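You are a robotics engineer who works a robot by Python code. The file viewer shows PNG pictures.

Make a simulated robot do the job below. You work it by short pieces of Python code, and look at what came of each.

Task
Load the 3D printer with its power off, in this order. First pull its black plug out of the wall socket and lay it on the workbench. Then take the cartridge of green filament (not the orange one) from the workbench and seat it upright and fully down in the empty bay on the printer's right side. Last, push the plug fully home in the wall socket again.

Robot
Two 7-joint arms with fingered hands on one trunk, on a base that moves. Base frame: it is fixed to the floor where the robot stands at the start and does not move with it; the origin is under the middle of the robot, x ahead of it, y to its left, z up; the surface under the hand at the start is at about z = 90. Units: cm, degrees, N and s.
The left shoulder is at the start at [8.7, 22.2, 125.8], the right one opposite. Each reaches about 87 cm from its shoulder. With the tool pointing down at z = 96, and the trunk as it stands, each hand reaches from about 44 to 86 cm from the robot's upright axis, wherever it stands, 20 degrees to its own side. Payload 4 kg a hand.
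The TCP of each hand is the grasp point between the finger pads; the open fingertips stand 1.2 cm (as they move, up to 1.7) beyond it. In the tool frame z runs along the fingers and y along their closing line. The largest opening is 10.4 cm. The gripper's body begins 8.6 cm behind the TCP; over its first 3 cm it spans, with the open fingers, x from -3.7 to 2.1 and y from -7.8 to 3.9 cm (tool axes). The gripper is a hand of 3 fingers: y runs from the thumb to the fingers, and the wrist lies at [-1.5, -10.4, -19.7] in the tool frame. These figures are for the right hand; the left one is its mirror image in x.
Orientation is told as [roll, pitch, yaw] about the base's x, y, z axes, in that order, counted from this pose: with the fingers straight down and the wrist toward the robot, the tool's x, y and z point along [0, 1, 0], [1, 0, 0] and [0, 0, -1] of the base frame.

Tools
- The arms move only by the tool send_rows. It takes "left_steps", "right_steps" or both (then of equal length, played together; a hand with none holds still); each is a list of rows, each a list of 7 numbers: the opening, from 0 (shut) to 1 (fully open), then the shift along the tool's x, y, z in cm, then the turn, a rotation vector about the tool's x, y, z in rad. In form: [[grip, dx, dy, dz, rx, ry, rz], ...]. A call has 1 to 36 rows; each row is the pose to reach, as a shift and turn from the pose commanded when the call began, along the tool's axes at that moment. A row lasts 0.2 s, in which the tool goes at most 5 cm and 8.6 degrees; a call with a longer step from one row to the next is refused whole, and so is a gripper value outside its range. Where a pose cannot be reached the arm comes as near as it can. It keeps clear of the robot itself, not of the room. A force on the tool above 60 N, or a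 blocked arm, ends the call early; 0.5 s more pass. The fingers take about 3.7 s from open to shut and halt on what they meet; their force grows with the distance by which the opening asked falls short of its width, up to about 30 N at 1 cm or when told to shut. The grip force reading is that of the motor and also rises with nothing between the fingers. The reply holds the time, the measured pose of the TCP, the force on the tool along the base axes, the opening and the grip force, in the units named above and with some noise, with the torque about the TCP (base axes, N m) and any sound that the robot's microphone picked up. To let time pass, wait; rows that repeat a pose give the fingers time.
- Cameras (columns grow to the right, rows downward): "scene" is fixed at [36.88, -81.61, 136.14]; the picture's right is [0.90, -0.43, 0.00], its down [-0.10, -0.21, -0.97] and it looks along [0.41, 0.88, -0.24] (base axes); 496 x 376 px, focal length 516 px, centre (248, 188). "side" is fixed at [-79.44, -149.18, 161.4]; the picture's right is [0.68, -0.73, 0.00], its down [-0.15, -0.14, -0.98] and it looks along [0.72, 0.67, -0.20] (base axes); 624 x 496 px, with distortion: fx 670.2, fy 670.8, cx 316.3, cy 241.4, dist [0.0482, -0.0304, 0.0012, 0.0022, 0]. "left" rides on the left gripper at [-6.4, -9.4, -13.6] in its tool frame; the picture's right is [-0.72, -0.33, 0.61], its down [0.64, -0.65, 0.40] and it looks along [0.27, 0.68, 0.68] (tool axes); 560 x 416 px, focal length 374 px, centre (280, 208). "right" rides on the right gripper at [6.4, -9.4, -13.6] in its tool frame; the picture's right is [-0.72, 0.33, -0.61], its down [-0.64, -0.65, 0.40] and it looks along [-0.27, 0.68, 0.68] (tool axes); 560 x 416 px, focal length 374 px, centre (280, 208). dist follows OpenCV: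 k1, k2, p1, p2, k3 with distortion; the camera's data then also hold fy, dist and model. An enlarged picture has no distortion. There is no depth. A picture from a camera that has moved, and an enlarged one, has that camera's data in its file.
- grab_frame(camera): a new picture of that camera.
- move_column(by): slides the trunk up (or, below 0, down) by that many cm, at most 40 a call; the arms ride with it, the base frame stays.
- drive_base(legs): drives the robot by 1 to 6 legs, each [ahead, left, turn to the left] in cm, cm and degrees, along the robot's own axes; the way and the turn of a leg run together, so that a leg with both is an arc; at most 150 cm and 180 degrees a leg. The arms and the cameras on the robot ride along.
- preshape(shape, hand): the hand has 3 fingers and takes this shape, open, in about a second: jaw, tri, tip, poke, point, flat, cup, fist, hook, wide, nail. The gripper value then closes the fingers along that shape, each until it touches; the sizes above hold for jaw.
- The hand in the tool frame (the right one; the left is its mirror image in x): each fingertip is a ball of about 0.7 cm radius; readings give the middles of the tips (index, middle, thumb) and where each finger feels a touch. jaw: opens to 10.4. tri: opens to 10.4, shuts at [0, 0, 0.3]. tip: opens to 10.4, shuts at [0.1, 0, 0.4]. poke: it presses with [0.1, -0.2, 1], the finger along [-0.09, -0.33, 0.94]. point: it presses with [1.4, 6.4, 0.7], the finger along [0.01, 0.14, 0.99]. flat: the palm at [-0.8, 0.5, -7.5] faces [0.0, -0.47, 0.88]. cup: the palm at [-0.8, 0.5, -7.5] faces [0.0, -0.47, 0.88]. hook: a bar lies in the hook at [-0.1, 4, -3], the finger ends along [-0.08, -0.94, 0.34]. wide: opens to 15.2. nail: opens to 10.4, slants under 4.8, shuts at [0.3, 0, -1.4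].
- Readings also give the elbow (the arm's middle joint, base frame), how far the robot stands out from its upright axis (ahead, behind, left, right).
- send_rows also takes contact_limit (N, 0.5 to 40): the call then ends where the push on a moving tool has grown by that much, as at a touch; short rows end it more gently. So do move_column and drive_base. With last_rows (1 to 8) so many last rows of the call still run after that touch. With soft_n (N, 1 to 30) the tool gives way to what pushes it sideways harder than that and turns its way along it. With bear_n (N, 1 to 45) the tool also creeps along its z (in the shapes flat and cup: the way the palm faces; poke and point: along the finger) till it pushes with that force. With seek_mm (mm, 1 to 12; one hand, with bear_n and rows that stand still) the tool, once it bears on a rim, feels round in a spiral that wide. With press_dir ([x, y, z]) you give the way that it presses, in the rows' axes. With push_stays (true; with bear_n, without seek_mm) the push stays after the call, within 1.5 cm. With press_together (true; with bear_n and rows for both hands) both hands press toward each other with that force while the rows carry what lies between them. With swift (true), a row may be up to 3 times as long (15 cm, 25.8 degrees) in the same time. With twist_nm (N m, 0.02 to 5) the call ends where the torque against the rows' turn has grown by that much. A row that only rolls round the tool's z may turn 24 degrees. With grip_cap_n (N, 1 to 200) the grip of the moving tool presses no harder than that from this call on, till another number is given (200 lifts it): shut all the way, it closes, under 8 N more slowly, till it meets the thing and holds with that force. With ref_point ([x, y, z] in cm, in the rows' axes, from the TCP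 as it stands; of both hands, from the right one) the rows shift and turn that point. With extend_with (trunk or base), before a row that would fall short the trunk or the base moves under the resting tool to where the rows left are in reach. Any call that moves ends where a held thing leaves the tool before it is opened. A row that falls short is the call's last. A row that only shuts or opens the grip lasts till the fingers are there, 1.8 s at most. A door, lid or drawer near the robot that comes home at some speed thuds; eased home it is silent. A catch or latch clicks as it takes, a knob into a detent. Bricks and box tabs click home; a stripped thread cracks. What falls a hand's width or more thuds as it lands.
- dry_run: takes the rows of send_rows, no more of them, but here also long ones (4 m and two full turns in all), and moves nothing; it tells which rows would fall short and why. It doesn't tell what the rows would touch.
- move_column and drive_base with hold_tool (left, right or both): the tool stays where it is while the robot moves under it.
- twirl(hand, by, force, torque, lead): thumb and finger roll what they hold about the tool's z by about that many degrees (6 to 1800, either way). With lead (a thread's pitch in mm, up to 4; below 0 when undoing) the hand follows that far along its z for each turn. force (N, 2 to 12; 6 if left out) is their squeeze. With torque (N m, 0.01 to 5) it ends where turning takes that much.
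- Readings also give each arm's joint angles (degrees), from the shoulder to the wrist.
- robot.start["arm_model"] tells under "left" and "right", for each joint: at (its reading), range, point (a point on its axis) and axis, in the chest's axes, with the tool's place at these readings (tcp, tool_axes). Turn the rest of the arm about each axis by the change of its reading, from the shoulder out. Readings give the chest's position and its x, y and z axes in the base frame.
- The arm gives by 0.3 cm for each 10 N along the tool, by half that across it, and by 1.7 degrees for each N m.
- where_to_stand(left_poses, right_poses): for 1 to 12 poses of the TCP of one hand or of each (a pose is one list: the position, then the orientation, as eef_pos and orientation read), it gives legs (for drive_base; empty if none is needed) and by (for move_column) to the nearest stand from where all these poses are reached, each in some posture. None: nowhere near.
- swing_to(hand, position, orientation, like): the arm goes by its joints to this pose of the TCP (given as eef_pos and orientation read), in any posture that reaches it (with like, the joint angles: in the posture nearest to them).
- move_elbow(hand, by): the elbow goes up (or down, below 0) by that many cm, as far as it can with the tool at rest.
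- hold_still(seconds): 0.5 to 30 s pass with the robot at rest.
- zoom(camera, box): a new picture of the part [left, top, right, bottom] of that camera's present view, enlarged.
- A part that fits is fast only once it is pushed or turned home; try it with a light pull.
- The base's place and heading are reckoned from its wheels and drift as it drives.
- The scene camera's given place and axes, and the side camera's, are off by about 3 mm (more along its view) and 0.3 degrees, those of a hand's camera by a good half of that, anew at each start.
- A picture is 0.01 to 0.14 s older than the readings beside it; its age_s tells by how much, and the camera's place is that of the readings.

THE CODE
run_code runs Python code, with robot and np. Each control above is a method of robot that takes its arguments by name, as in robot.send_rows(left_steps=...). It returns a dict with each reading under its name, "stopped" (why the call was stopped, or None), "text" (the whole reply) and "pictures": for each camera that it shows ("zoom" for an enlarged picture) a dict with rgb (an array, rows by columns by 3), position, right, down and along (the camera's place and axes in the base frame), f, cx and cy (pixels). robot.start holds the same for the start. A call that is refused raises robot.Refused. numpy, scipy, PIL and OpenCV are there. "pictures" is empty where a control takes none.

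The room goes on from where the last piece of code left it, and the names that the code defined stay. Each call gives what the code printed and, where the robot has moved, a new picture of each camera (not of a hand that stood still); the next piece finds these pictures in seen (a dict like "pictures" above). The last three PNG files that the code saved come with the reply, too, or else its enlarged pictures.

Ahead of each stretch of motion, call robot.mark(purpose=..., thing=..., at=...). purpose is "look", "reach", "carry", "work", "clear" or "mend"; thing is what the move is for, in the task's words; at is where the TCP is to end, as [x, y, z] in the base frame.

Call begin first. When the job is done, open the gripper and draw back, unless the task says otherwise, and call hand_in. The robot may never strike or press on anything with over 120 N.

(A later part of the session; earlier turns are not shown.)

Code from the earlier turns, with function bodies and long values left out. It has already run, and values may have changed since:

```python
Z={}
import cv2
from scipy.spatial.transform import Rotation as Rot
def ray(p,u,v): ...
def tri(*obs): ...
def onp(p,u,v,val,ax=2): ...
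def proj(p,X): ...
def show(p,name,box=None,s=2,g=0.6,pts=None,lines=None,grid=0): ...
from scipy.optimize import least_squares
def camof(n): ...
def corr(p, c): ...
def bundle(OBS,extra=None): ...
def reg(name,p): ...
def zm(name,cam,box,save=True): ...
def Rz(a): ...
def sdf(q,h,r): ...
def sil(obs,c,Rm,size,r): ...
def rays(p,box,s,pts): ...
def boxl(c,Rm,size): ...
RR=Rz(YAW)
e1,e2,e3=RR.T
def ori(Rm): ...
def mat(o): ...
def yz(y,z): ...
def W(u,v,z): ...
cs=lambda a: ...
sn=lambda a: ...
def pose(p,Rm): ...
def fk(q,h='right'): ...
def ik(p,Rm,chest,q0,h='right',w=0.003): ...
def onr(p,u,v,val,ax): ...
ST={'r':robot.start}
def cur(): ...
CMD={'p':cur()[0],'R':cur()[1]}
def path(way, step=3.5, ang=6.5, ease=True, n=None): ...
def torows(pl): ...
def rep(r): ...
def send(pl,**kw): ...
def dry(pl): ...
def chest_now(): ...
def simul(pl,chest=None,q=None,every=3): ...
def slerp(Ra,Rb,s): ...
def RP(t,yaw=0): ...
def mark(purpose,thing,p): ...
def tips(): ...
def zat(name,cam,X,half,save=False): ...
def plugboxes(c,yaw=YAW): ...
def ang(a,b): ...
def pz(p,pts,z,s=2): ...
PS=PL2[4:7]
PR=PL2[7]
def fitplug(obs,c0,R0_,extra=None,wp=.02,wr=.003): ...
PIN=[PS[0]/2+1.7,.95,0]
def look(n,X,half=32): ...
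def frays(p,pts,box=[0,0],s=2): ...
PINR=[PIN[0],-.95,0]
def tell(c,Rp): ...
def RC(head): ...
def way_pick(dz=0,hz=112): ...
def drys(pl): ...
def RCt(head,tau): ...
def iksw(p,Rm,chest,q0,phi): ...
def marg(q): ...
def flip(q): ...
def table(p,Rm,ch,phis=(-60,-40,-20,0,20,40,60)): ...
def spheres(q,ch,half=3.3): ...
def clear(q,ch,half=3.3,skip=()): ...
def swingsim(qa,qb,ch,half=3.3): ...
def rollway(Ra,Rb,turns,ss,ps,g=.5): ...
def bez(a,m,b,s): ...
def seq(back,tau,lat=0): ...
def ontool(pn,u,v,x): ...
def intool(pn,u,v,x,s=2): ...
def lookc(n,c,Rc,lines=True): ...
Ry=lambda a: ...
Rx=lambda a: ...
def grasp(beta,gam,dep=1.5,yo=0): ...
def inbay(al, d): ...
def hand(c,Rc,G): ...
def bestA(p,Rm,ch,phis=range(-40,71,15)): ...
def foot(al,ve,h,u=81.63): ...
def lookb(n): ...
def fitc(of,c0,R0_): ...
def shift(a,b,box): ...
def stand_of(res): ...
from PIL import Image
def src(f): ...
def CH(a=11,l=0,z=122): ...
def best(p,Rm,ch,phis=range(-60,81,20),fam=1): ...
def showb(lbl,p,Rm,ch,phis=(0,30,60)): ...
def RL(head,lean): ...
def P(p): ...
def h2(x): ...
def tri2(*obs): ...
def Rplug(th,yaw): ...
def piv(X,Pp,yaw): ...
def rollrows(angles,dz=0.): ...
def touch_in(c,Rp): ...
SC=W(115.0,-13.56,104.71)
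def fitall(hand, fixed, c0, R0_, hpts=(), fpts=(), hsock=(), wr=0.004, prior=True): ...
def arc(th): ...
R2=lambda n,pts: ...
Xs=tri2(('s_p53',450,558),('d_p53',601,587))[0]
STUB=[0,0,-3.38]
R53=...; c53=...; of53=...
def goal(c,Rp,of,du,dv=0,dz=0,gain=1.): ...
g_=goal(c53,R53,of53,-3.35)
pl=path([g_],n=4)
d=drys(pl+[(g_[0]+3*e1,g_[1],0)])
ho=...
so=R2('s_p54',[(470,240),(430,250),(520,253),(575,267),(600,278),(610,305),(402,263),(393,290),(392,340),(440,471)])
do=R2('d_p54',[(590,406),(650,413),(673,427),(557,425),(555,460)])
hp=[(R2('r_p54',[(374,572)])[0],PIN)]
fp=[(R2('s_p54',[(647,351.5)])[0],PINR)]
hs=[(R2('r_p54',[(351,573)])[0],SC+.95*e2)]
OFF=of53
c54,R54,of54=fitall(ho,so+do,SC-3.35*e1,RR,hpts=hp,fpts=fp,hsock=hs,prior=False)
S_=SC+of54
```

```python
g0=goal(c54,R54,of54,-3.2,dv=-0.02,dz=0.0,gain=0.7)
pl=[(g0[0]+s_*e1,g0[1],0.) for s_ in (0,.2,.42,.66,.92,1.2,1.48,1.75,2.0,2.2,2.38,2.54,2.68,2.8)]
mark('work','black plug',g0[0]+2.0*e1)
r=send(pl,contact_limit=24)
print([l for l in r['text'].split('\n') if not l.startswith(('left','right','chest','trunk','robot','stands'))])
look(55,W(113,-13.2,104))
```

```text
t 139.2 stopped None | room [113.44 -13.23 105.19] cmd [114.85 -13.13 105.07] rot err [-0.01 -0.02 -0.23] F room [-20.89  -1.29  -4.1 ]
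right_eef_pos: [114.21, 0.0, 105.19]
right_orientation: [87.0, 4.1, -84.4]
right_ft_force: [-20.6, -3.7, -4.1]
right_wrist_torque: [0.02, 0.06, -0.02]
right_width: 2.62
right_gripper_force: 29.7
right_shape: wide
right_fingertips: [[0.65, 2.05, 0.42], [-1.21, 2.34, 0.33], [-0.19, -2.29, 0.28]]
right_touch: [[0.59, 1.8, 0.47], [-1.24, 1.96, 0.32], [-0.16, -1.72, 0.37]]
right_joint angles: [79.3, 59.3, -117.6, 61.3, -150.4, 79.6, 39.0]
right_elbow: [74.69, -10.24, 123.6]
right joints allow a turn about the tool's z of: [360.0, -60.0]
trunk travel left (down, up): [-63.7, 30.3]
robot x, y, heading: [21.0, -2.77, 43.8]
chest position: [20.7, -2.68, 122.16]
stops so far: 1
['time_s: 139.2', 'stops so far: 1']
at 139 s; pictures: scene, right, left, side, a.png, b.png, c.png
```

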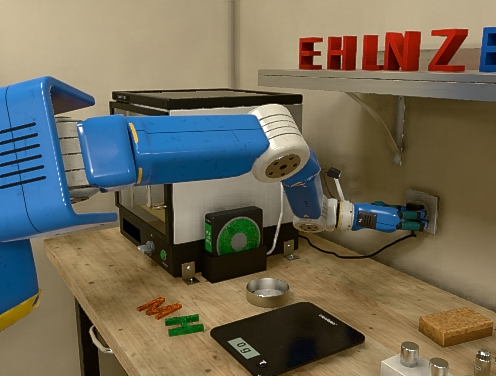

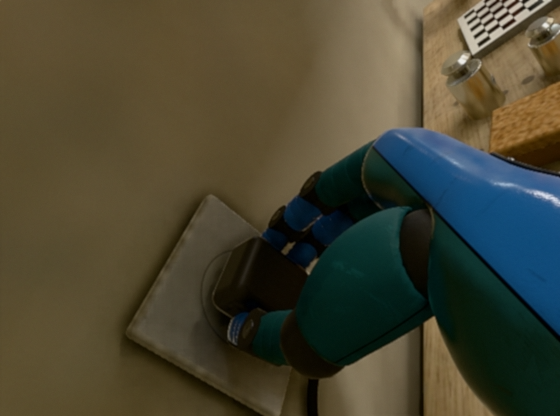

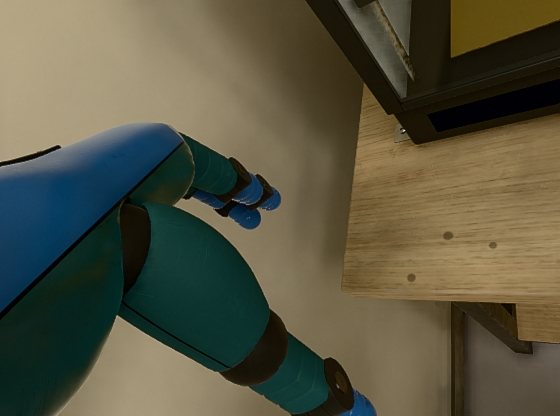

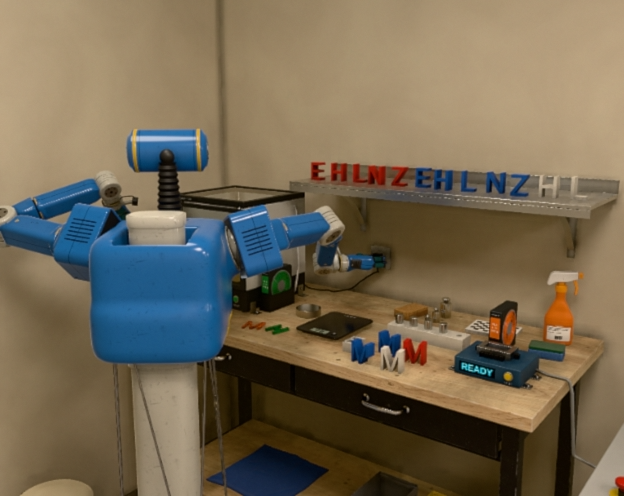

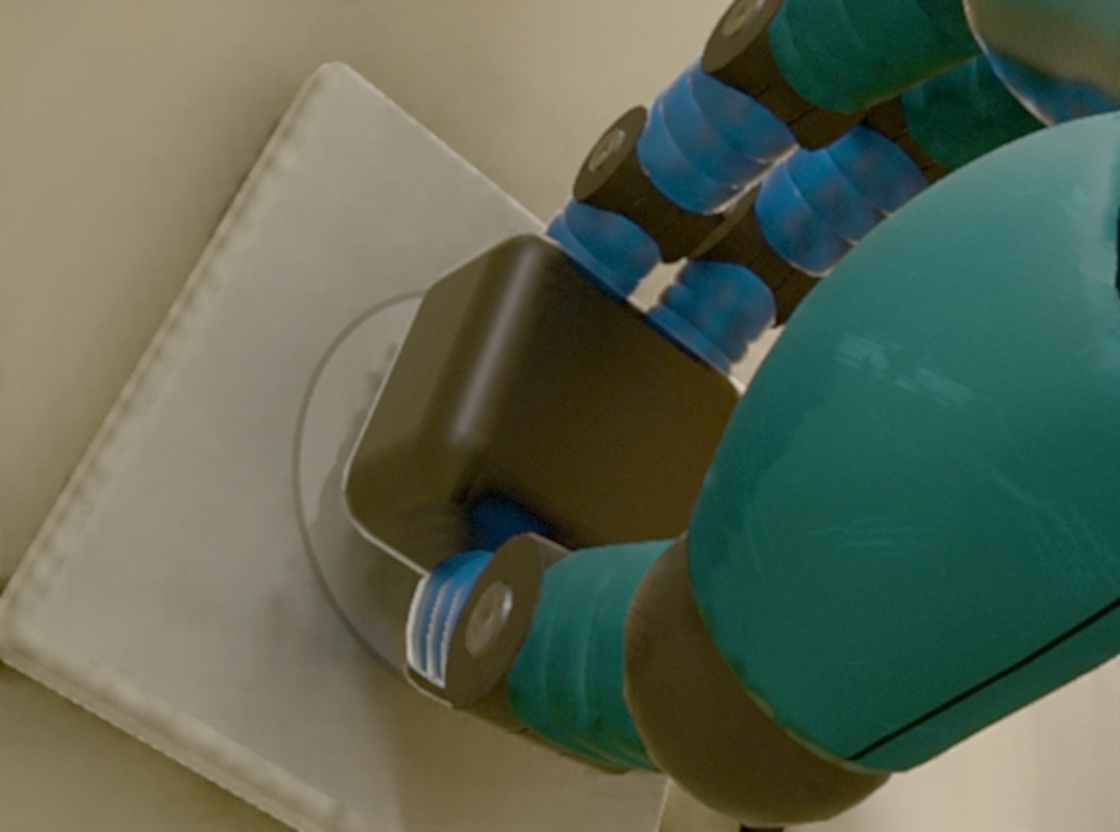

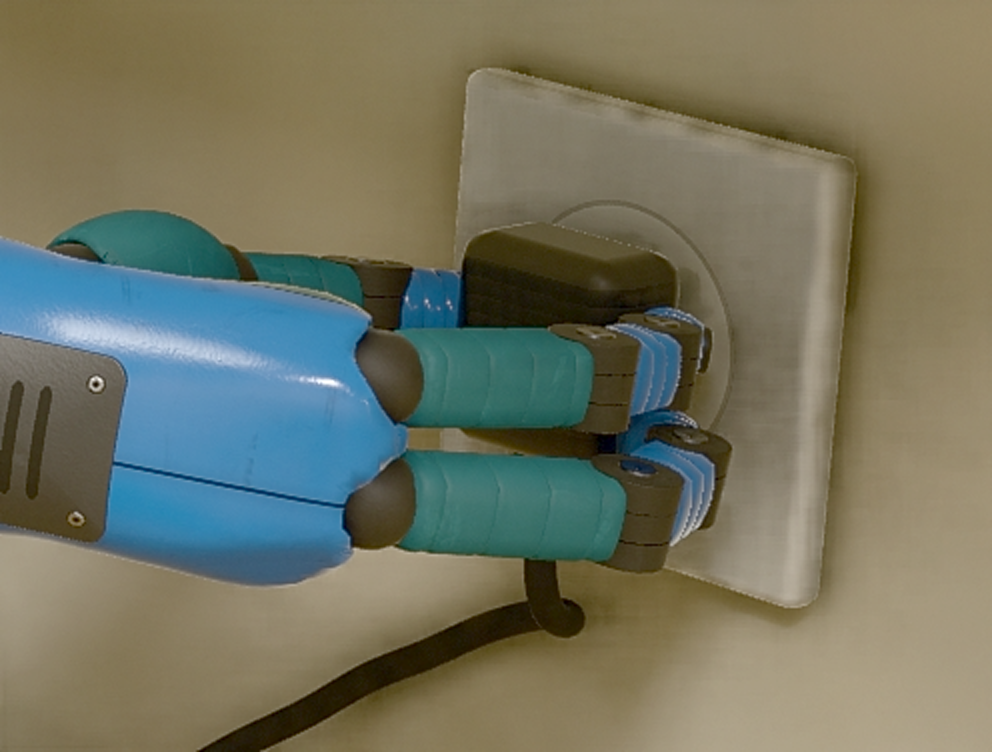

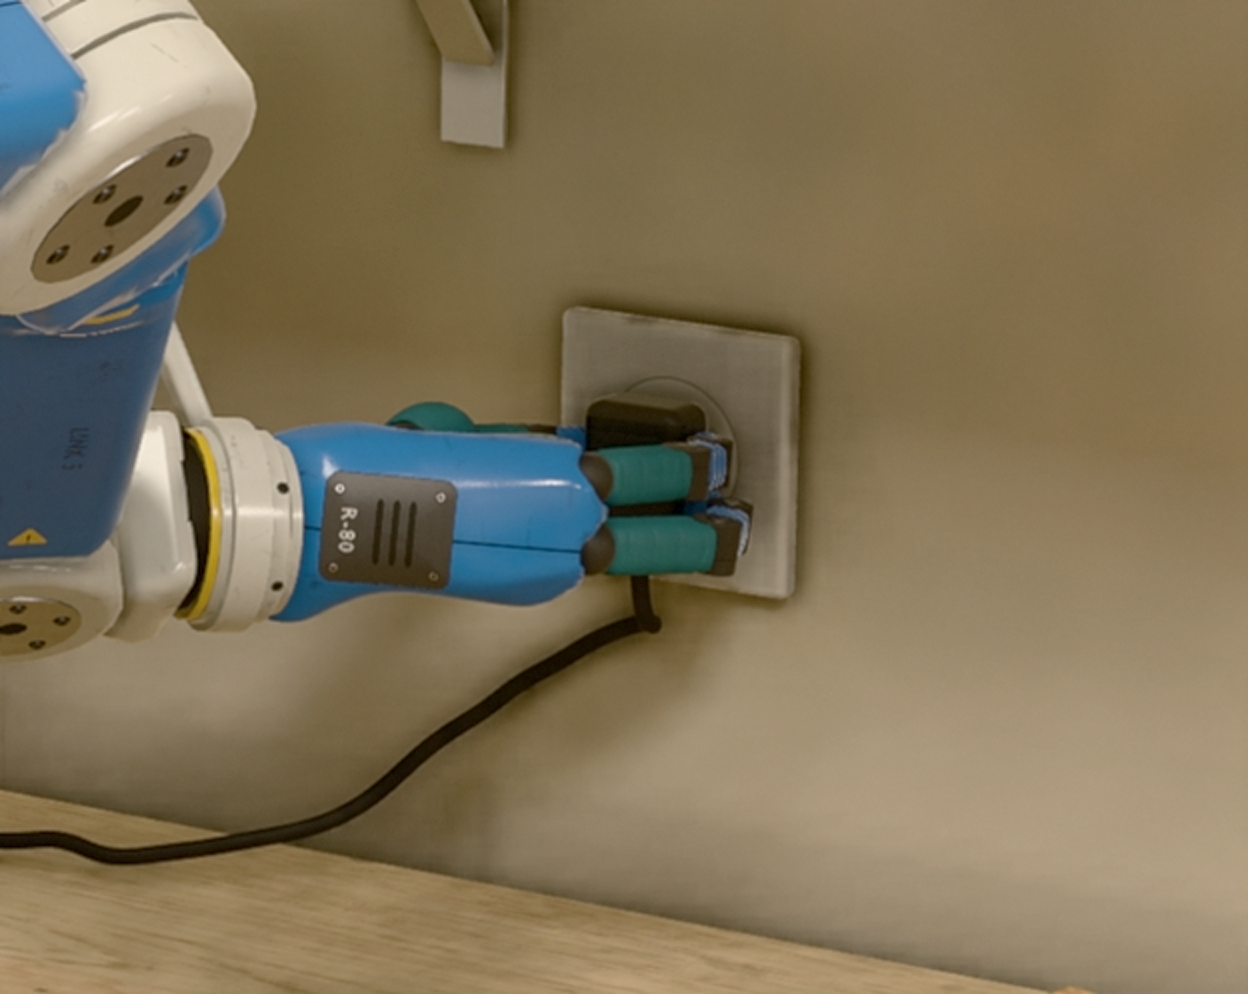

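```python
so=R2('s_p55',[(540,223),(500,230),(590,232),(640,247),(668,259),(679,287),(472,243),(463,270),(461,318),(500,447)])
do=R2('d_p55',[(622,392),(680,400),(703,414),(588,412),(586,445)])
ho=R2('r_p55',[(525,234),(553,241),(595,277),(660,327),(725,379),(480,255),(430,288),(396,355),(362,429),(343,490),(353,523),(400,558),(424,571)])
def depth(so,do):
    f=lambda x: np.concatenate([sil(so+do,SC+W(x[0],x[1],x[2]),RR@Rot.from_rotvec(np.radians(x[3:6])).as_matrix(),PS,PR)+0.03,[x[1]*.5,x[2]*.1],x[3:]*.01])
    s=least_squares(f,np.array([-1.5,0,0,0,0,0.]));print('centre-socket',np.round(s.x,2),'gap',round(-s.x[0]-PS[0]/2,2),'rms',round(np.sqrt(np.mean(s.fun**2)),3));return s.x
depth(so,do)
c55,R55,of55=fitall(ho,so+do,SC-1.6*e1,RR,prior=False)
show('s_p55','a',box=[190,80,390,260],s=4,lines=boxl(SC-PS[0]/2*e1,RR,PS))
show('s_plug','b',lines=boxl(SC-PS[0]/2*e1,RR,PS))
```

```text
centre-socket [-1.52  0.02  0.04 -0.14 -0.27  2.57] gap 0.31 rms 0.021
rms 0.016 max 0.04 off [0.21 0.39 0.33]
centre-socket [-1.47  0.07  0.03] pins-socket [array([1.35, 1.24, 0.01]), array([ 1.5 , -0.65,  0.  ])] yaw,roll,pitch [4.56 0.25 0.42] in tool [-0.12 -0.12  0.3 ]
at 139 s; pictures: a.png, b.png
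```

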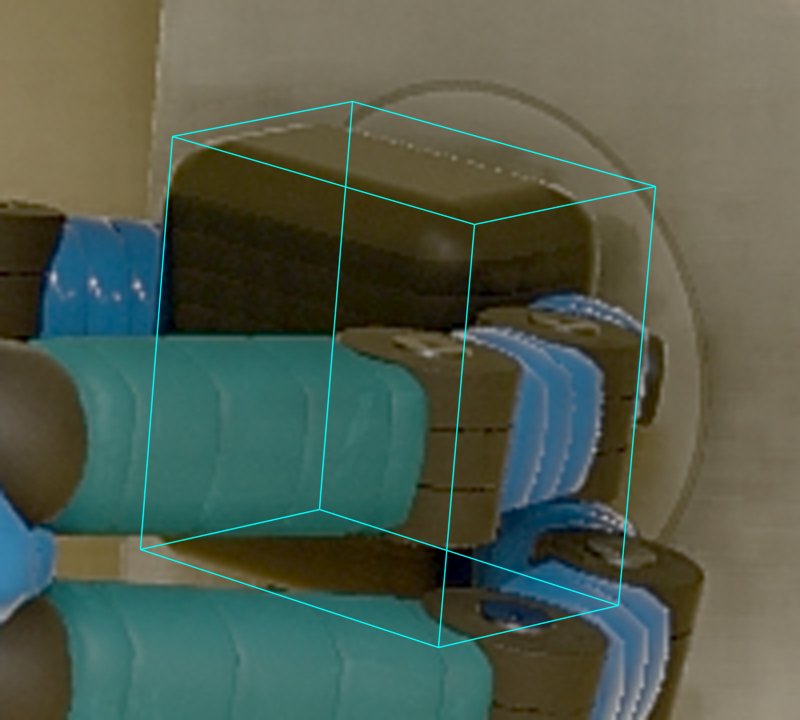

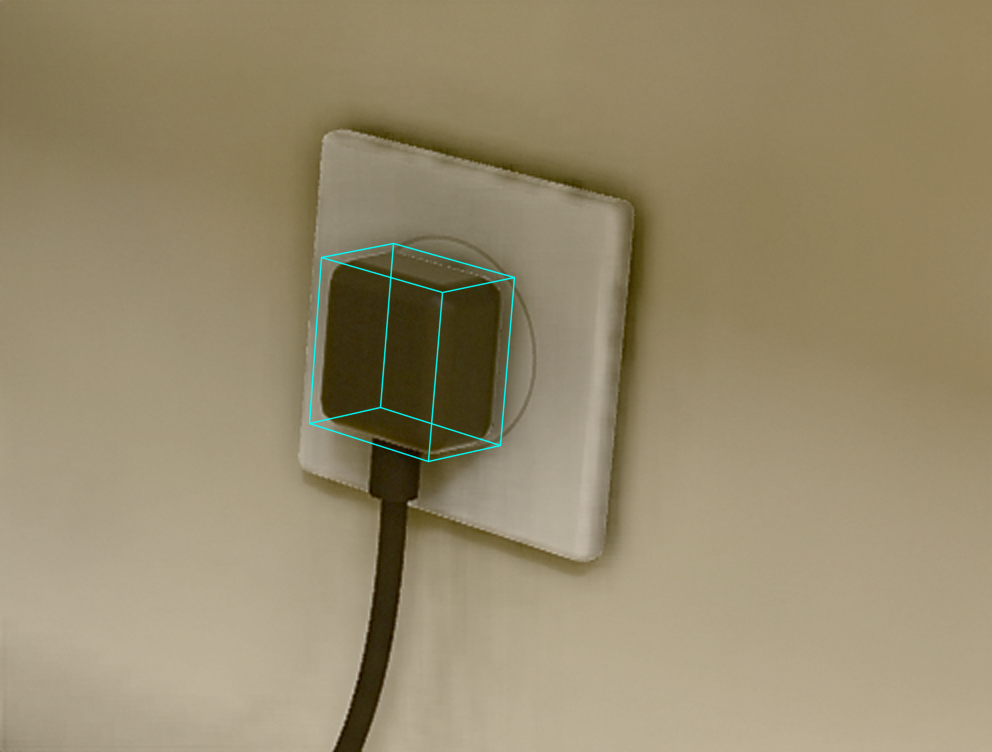

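```python
p0=CMD['p'];Rr=CMD['R']
pl=[(p0+s_*(0.8*e1-0.05*e2)-min(1,s_*1.6)*0.27*e3,Rr,0.) for s_ in (.15,.35,.55,.72,.87,1)]
r=send(pl,contact_limit=13)
print([l for l in r['text'].split('\n') if not l.startswith(('left','right','chest','trunk','robot','stands'))])
look(56,W(113,-13.2,104))
zm('s_pr56','scene',[100,170,300,310],False);show('s_pr56','c',g=.7)
```

```text
t 140.9 stopped None | room [113.89 -13.23 105.13] cmd [115.65 -13.18 104.8 ] rot err [-0.01 -0.22 -0.34] F room [-27.5   -1.02  -0.6 ]
right_eef_pos: [114.66, 0.05, 105.13]
right_orientation: [87.2, 4.1, -84.5]
right_ft_force: [-27.2, -4.2, -0.6]
right_wrist_torque: [-0.03, 0.06, -0.09]
right_width: 2.67
right_gripper_force: 30.3
right_shape: wide
right_fingertips: [[0.65, 2.05, 0.42], [-1.21, 2.34, 0.33], [-0.19, -2.29, 0.28]]
right_touch: [[0.49, 1.83, 0.39], [-1.18, 1.87, 0.3], [-0.11, -1.91, 0.3]]
right_joint angles: [78.3, 57.8, -117.2, 57.8, -150.0, 78.1, 38.4]
right_elbow: [74.82, -9.41, 123.07]
right joints allow a turn about the tool's z of: [360.0, -60.0]
trunk travel left (down, up): [-63.7, 30.3]
robot x, y, heading: [21.0, -2.77, 43.8]
chest position: [20.44, -2.76, 122.05]
heard: snap
stops so far: 1
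['time_s: 140.9', 'heard: snap', 'stops so far: 1']
at 141 s; pictures: scene, right, side, a.png, b.png, c.png
```

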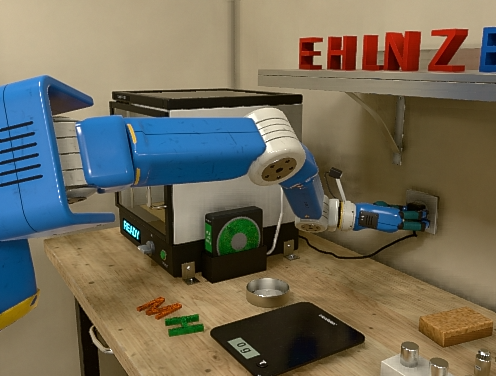

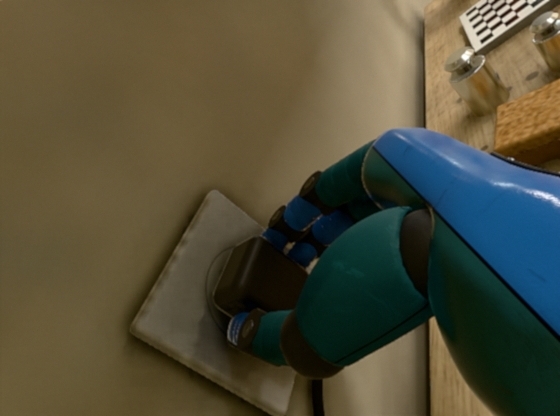

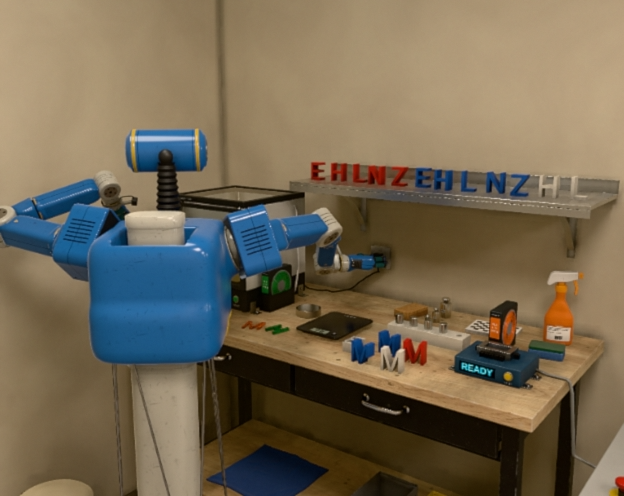

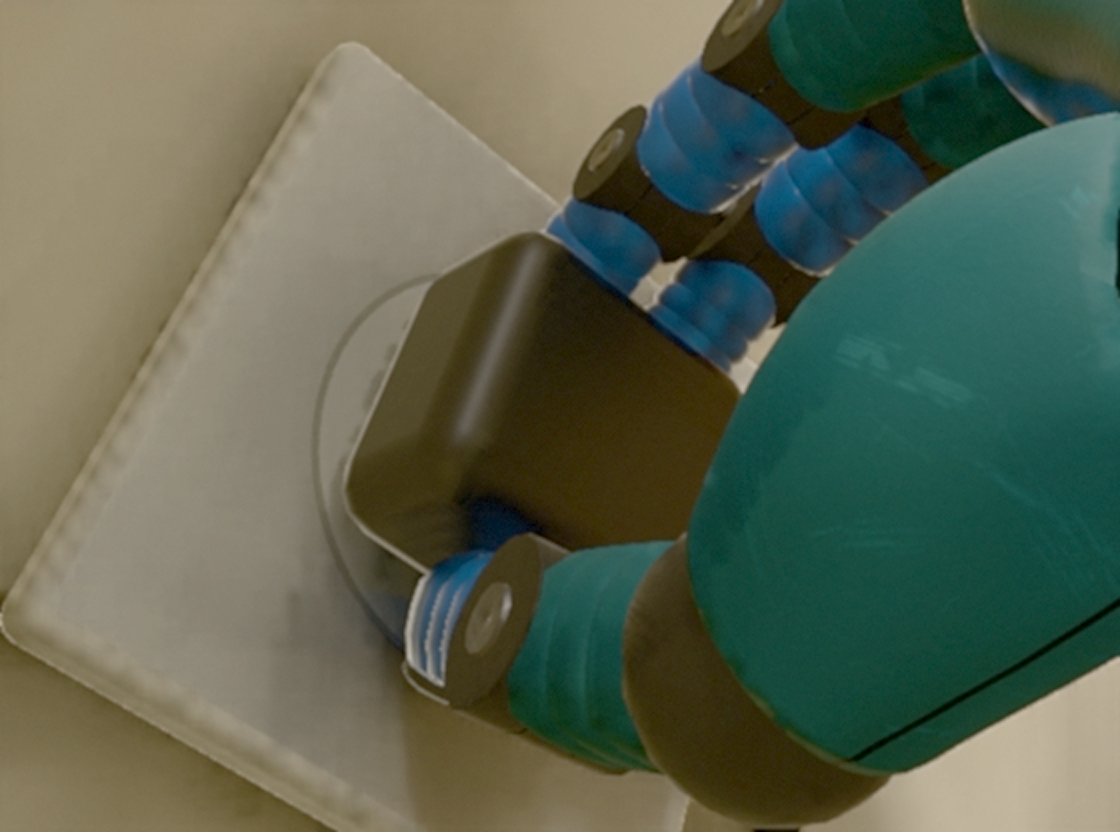

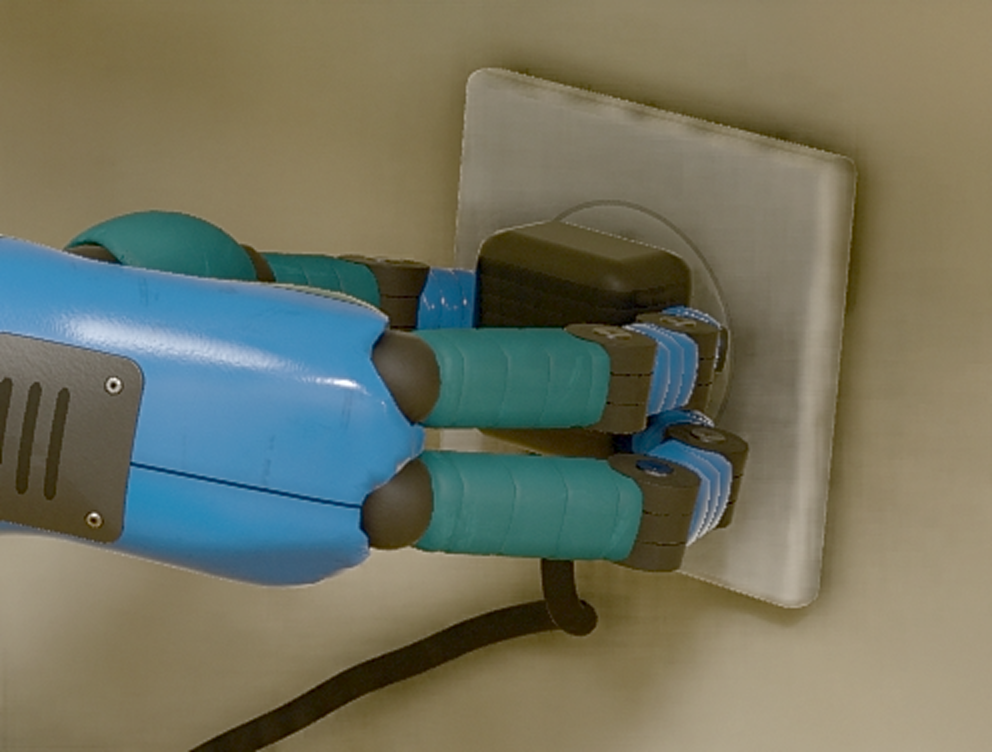

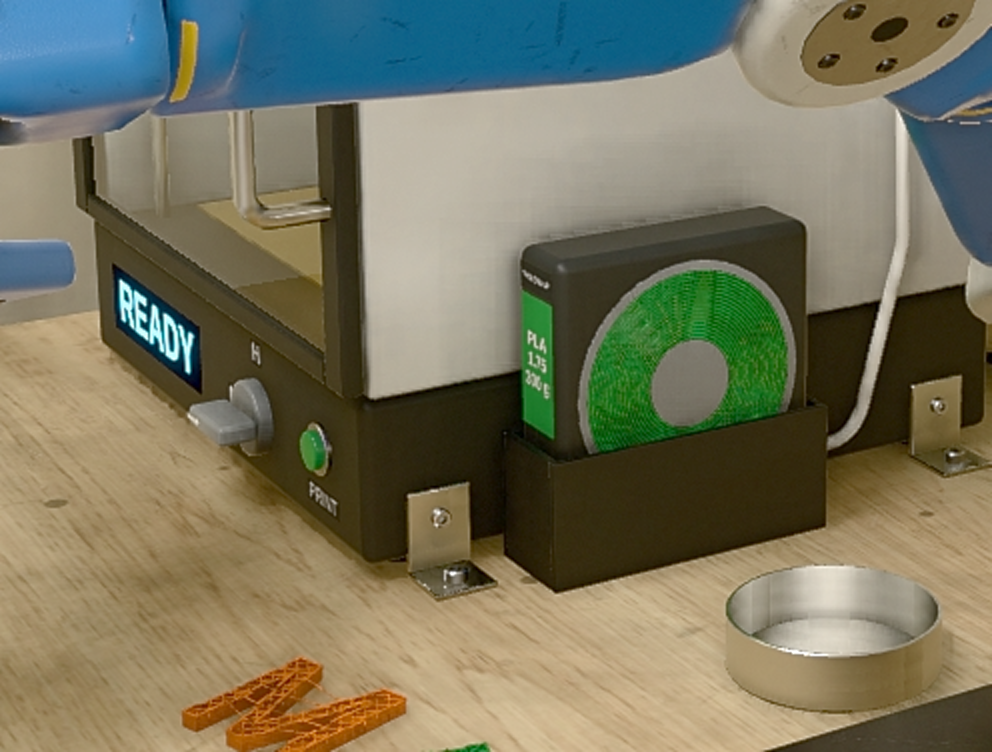

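```python
p0=CMD['p'];Rr=CMD['R']
pl=[(p0+s_*(-1.85*e1+0.03*e2+0.35*e3),Rr,0.) for s_ in (.12,.38,.66,.86,.96,1)]
mark('work','black plug',cur()[0])
r=send(pl)
print([l for l in r['text'].split('\n') if not l.startswith(('left','right','chest','trunk','robot','stands'))])
zat('s_p57','scene',W(113,-13.2,104),32);show('s_p57','b',box=[190,80,390,260],s=4,lines=boxl(SC-PS[0]/2*e1,RR,PS))
```

```text
t 142.3 stopped None | room [113.73 -13.23 104.93] cmd [113.8  -13.15 105.15] rot err [-0.11 -0.22 -0.24] F room [ 2.41  0.83 -1.9 ]
right_eef_pos: [114.5, 0.03, 104.93]
right_orientation: [87.2, 4.0, -84.4]
right_ft_force: [2.3, 1.1, -1.9]
right_wrist_torque: [0.0, 0.01, -0.06]
right_width: 2.6
right_gripper_force: 29.2
right_shape: wide
right_fingertips: [[0.65, 2.05, 0.42], [-1.16, 2.31, 0.42], [-0.09, -2.35, 0.27]]
right_touch: [[0.62, 1.68, 0.48], [-1.2, 1.87, 0.42], [-0.18, -1.76, 0.29]]
right_joint angles: [79.8, 59.9, -117.5, 62.7, -150.8, 80.5, 39.3]
right_elbow: [74.96, -10.09, 124.17]
right joints allow a turn about the tool's z of: [360.0, -60.0]
trunk travel left (down, up): [-63.7, 30.3]
robot x, y, heading: [21.03, -2.77, 43.8]
chest position: [21.39, -2.71, 122.15]
stops so far: 1
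['time_s: 142.3', 'stops so far: 1']
at 142 s; pictures: scene, left, side, b.png
```

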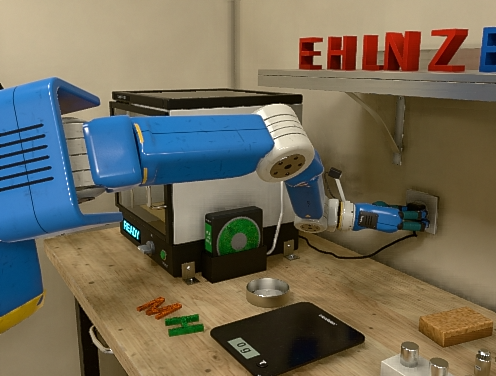

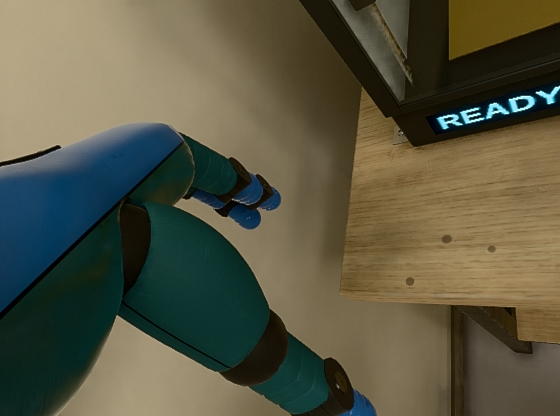

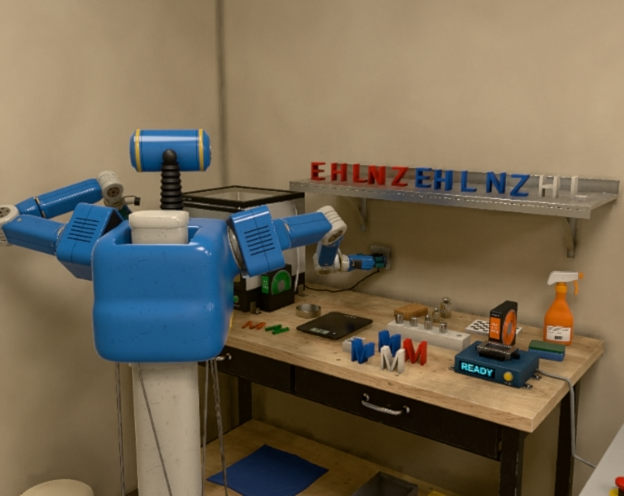

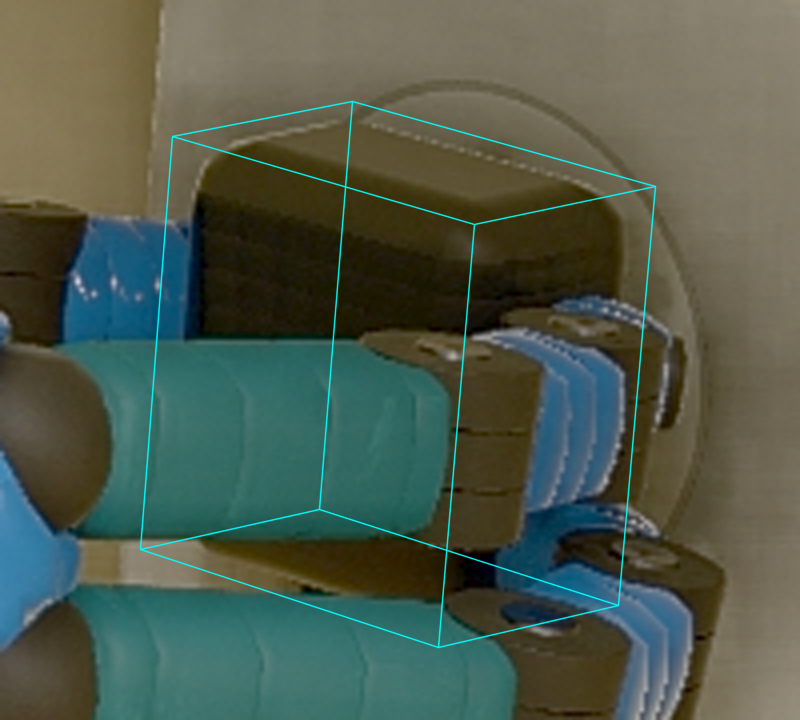

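```python
p0=CMD['p'];Rr=CMD['R']
CMD['g']=0.36
ret=path([(p0-4*e1,Rr,0.5),(W(96,-15,107),RP(20),1.0)],step=2.2,ang=4)
pl=[(p0,Rr,0.36)]+ret
d=drys(pl);print(len(pl),d)
q=np.array(ST['r']['right_joint angles']);ch0=chest_now();mn=9
for i,(p,Rm,g) in enumerate(pl):
    q,e,pts=ik(p,Rm,ch0,q);cl=clear(q,ch0,g*7.6+.7,skip=('plug','bracket','wall'));mn=min(mn,cl[0][1])
print(np.round(q),cl,mn)
if 'every row' in d and mn>2:
    mark('clear','black plug',pl[-1][0]);r=send(pl)
    print([l for l in r['text'].split('\n') if not l.startswith(('left','right','chest','trunk','robot','stands'))])
    zm('s_end','scene',[385,175,465,255],False);zm('d_end','side',[350,230,410,290],False)
    def pair(a,b,box,name,s=3):
        ims=[(np.clip(np.array(Z[n]['rgb'])[box[1]:box[3],box[0]:box[2]]/255.,0,1)**.6*255).astype(np.uint8) for n in (a,b)]
        ims.append(np.clip(np.abs(ims[0].astype(int)-ims[1])*3,0,255).astype(np.uint8))
        Image.fromarray(cv2.resize(np.hstack(ims),None,fx=s,fy=s,interpolation=cv2.INTER_CUBIC)).save(name+'.png')
    pair('s_plug','s_end',[135,90,295,310],'a');pair('d_plug','d_end',[180,120,420,440],'b',2)
```

```text
12 every row is in reach
[  93.   82. -120.  114. -146.  102.   33.] [('shelf', 7.6), ('clutter', 9.0), ('printer', 10.2)] 5.5
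t 146.1 stopped None | room [ 95.89 -15.23 106.84] cmd [ 96. -15. 107.] rot err [-0.   -0.1  -0.15] F room [-0.19  0.12  0.  ]
right_eef_pos: [97.01, -4.02, 106.84]
right_orientation: [70.1, 0.0, -83.5]
right_ft_force: [-0.2, 0.1, 0.0]
right_wrist_torque: [0.0, -0.02, 0.01]
right_width: 15.14
right_gripper_force: 0.0
right_shape: wide
right_fingertips: [[0.57, 8.19, -1.37], [-1.1, 8.44, -1.44], [-0.05, -8.25, -1.51]]
right_joint angles: [95.0, 82.6, -122.4, 114.8, -145.2, 101.7, 34.2]
right_elbow: [72.57, -20.83, 132.22]
right joints allow a turn about the tool's z of: [150.0, -40.0]
trunk travel left (down, up): [-63.7, 30.3]
robot x, y, heading: [21.01, -2.78, 43.8]
chest position: [21.31, -2.77, 122.2]
stops so far: 1
['time_s: 146.1', 'stops so far: 1']
at 146 s; pictures: scene, right, side, a.png, b.png
```

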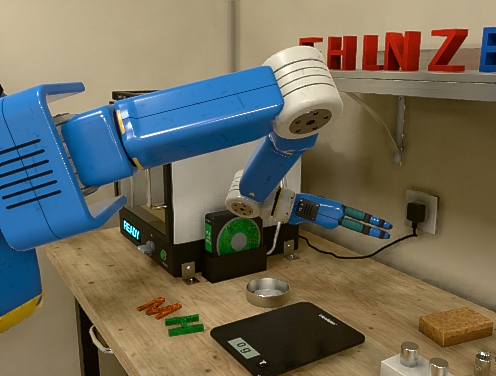

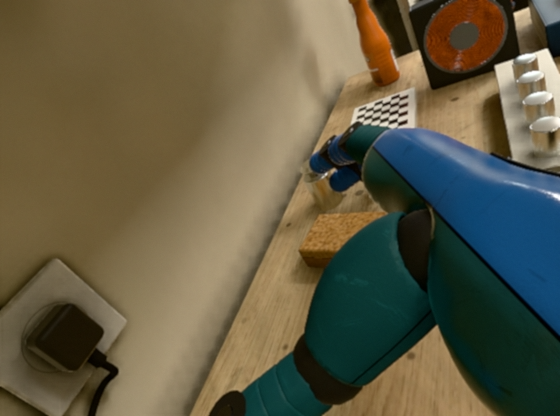

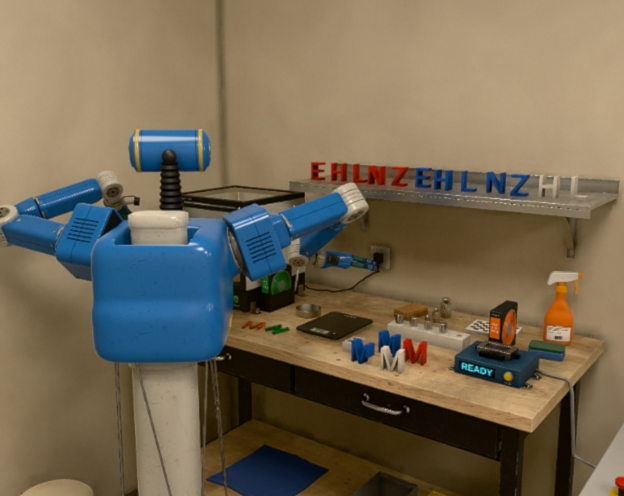

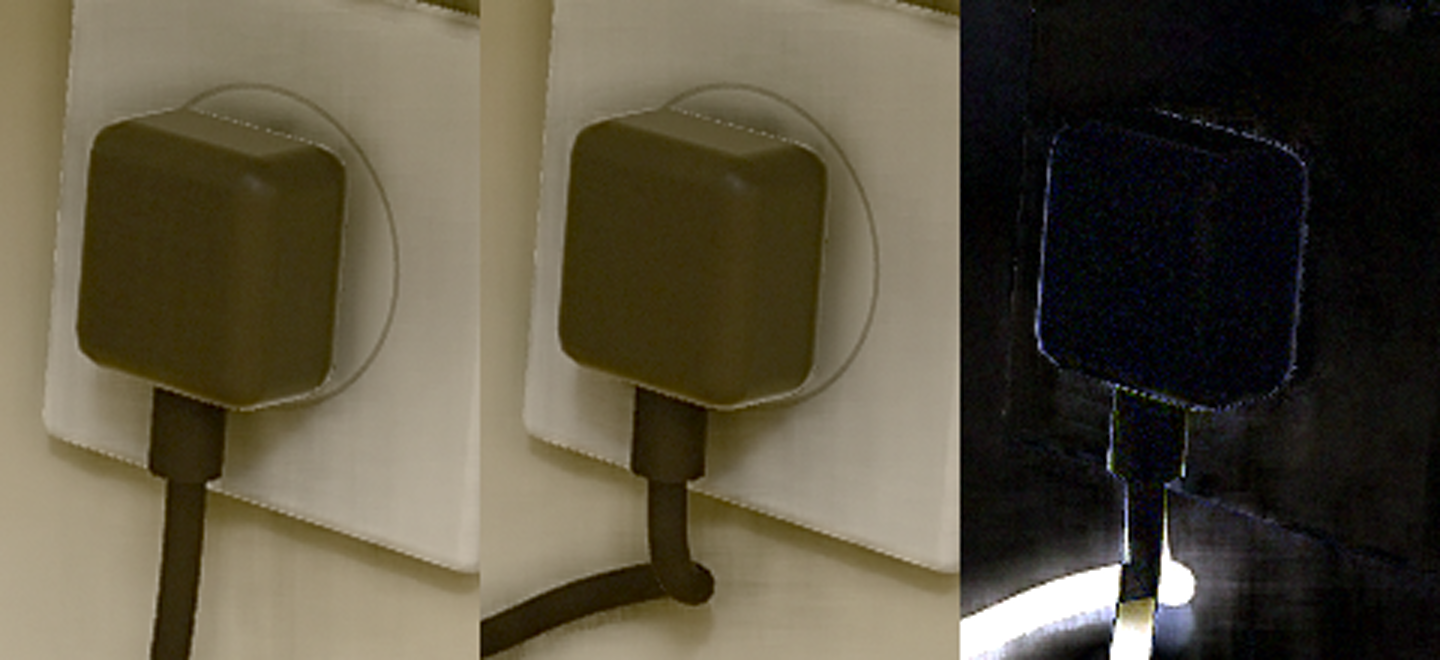

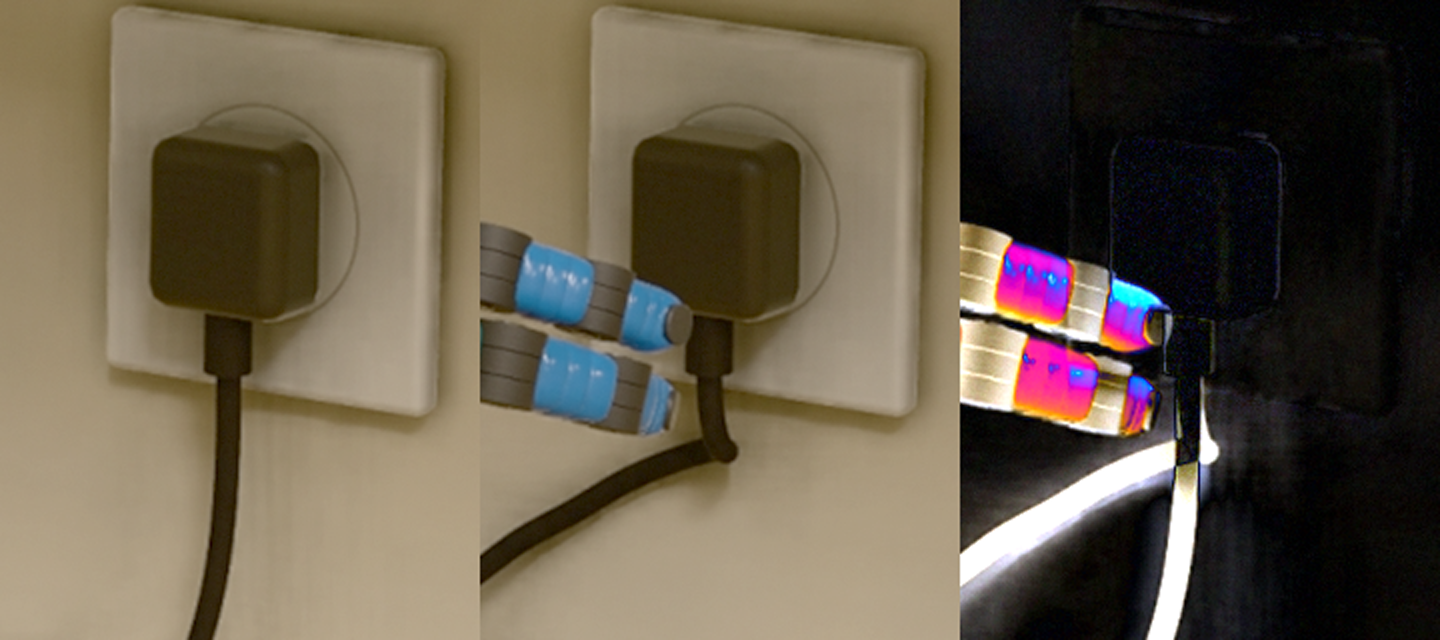

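```python
for cam,box,s_ in (('scene',[0,0,496,376],1.5),('side',[0,140,624,496],1.3)):
    a=np.array(robot.start['pictures'][cam]['rgb']).astype(np.uint8)[box[1]:box[3],box[0]:box[2]]
    b=np.array(robot.grab_frame(camera=cam)['pictures'][cam]['rgb']).astype(np.uint8)[box[1]:box[3],box[0]:box[2]]
    df=np.clip(np.abs(a.astype(int)-b)*3,0,255).astype(np.uint8)
    im=np.vstack([np.hstack([a,b]),np.hstack([df,((a.astype(int)+b)//2).astype(np.uint8)])])
    Image.fromarray(cv2.resize(im,None,fx=s_,fy=s_,interpolation=cv2.INTER_CUBIC)).save(f'cmp_{cam}.png')
zm('s_prE','scene',[100,170,300,310],False);show('s_prE','c',g=.7)
```

```text
at 146 s; pictures: cmp_scene.png, cmp_side.png, c.png
```

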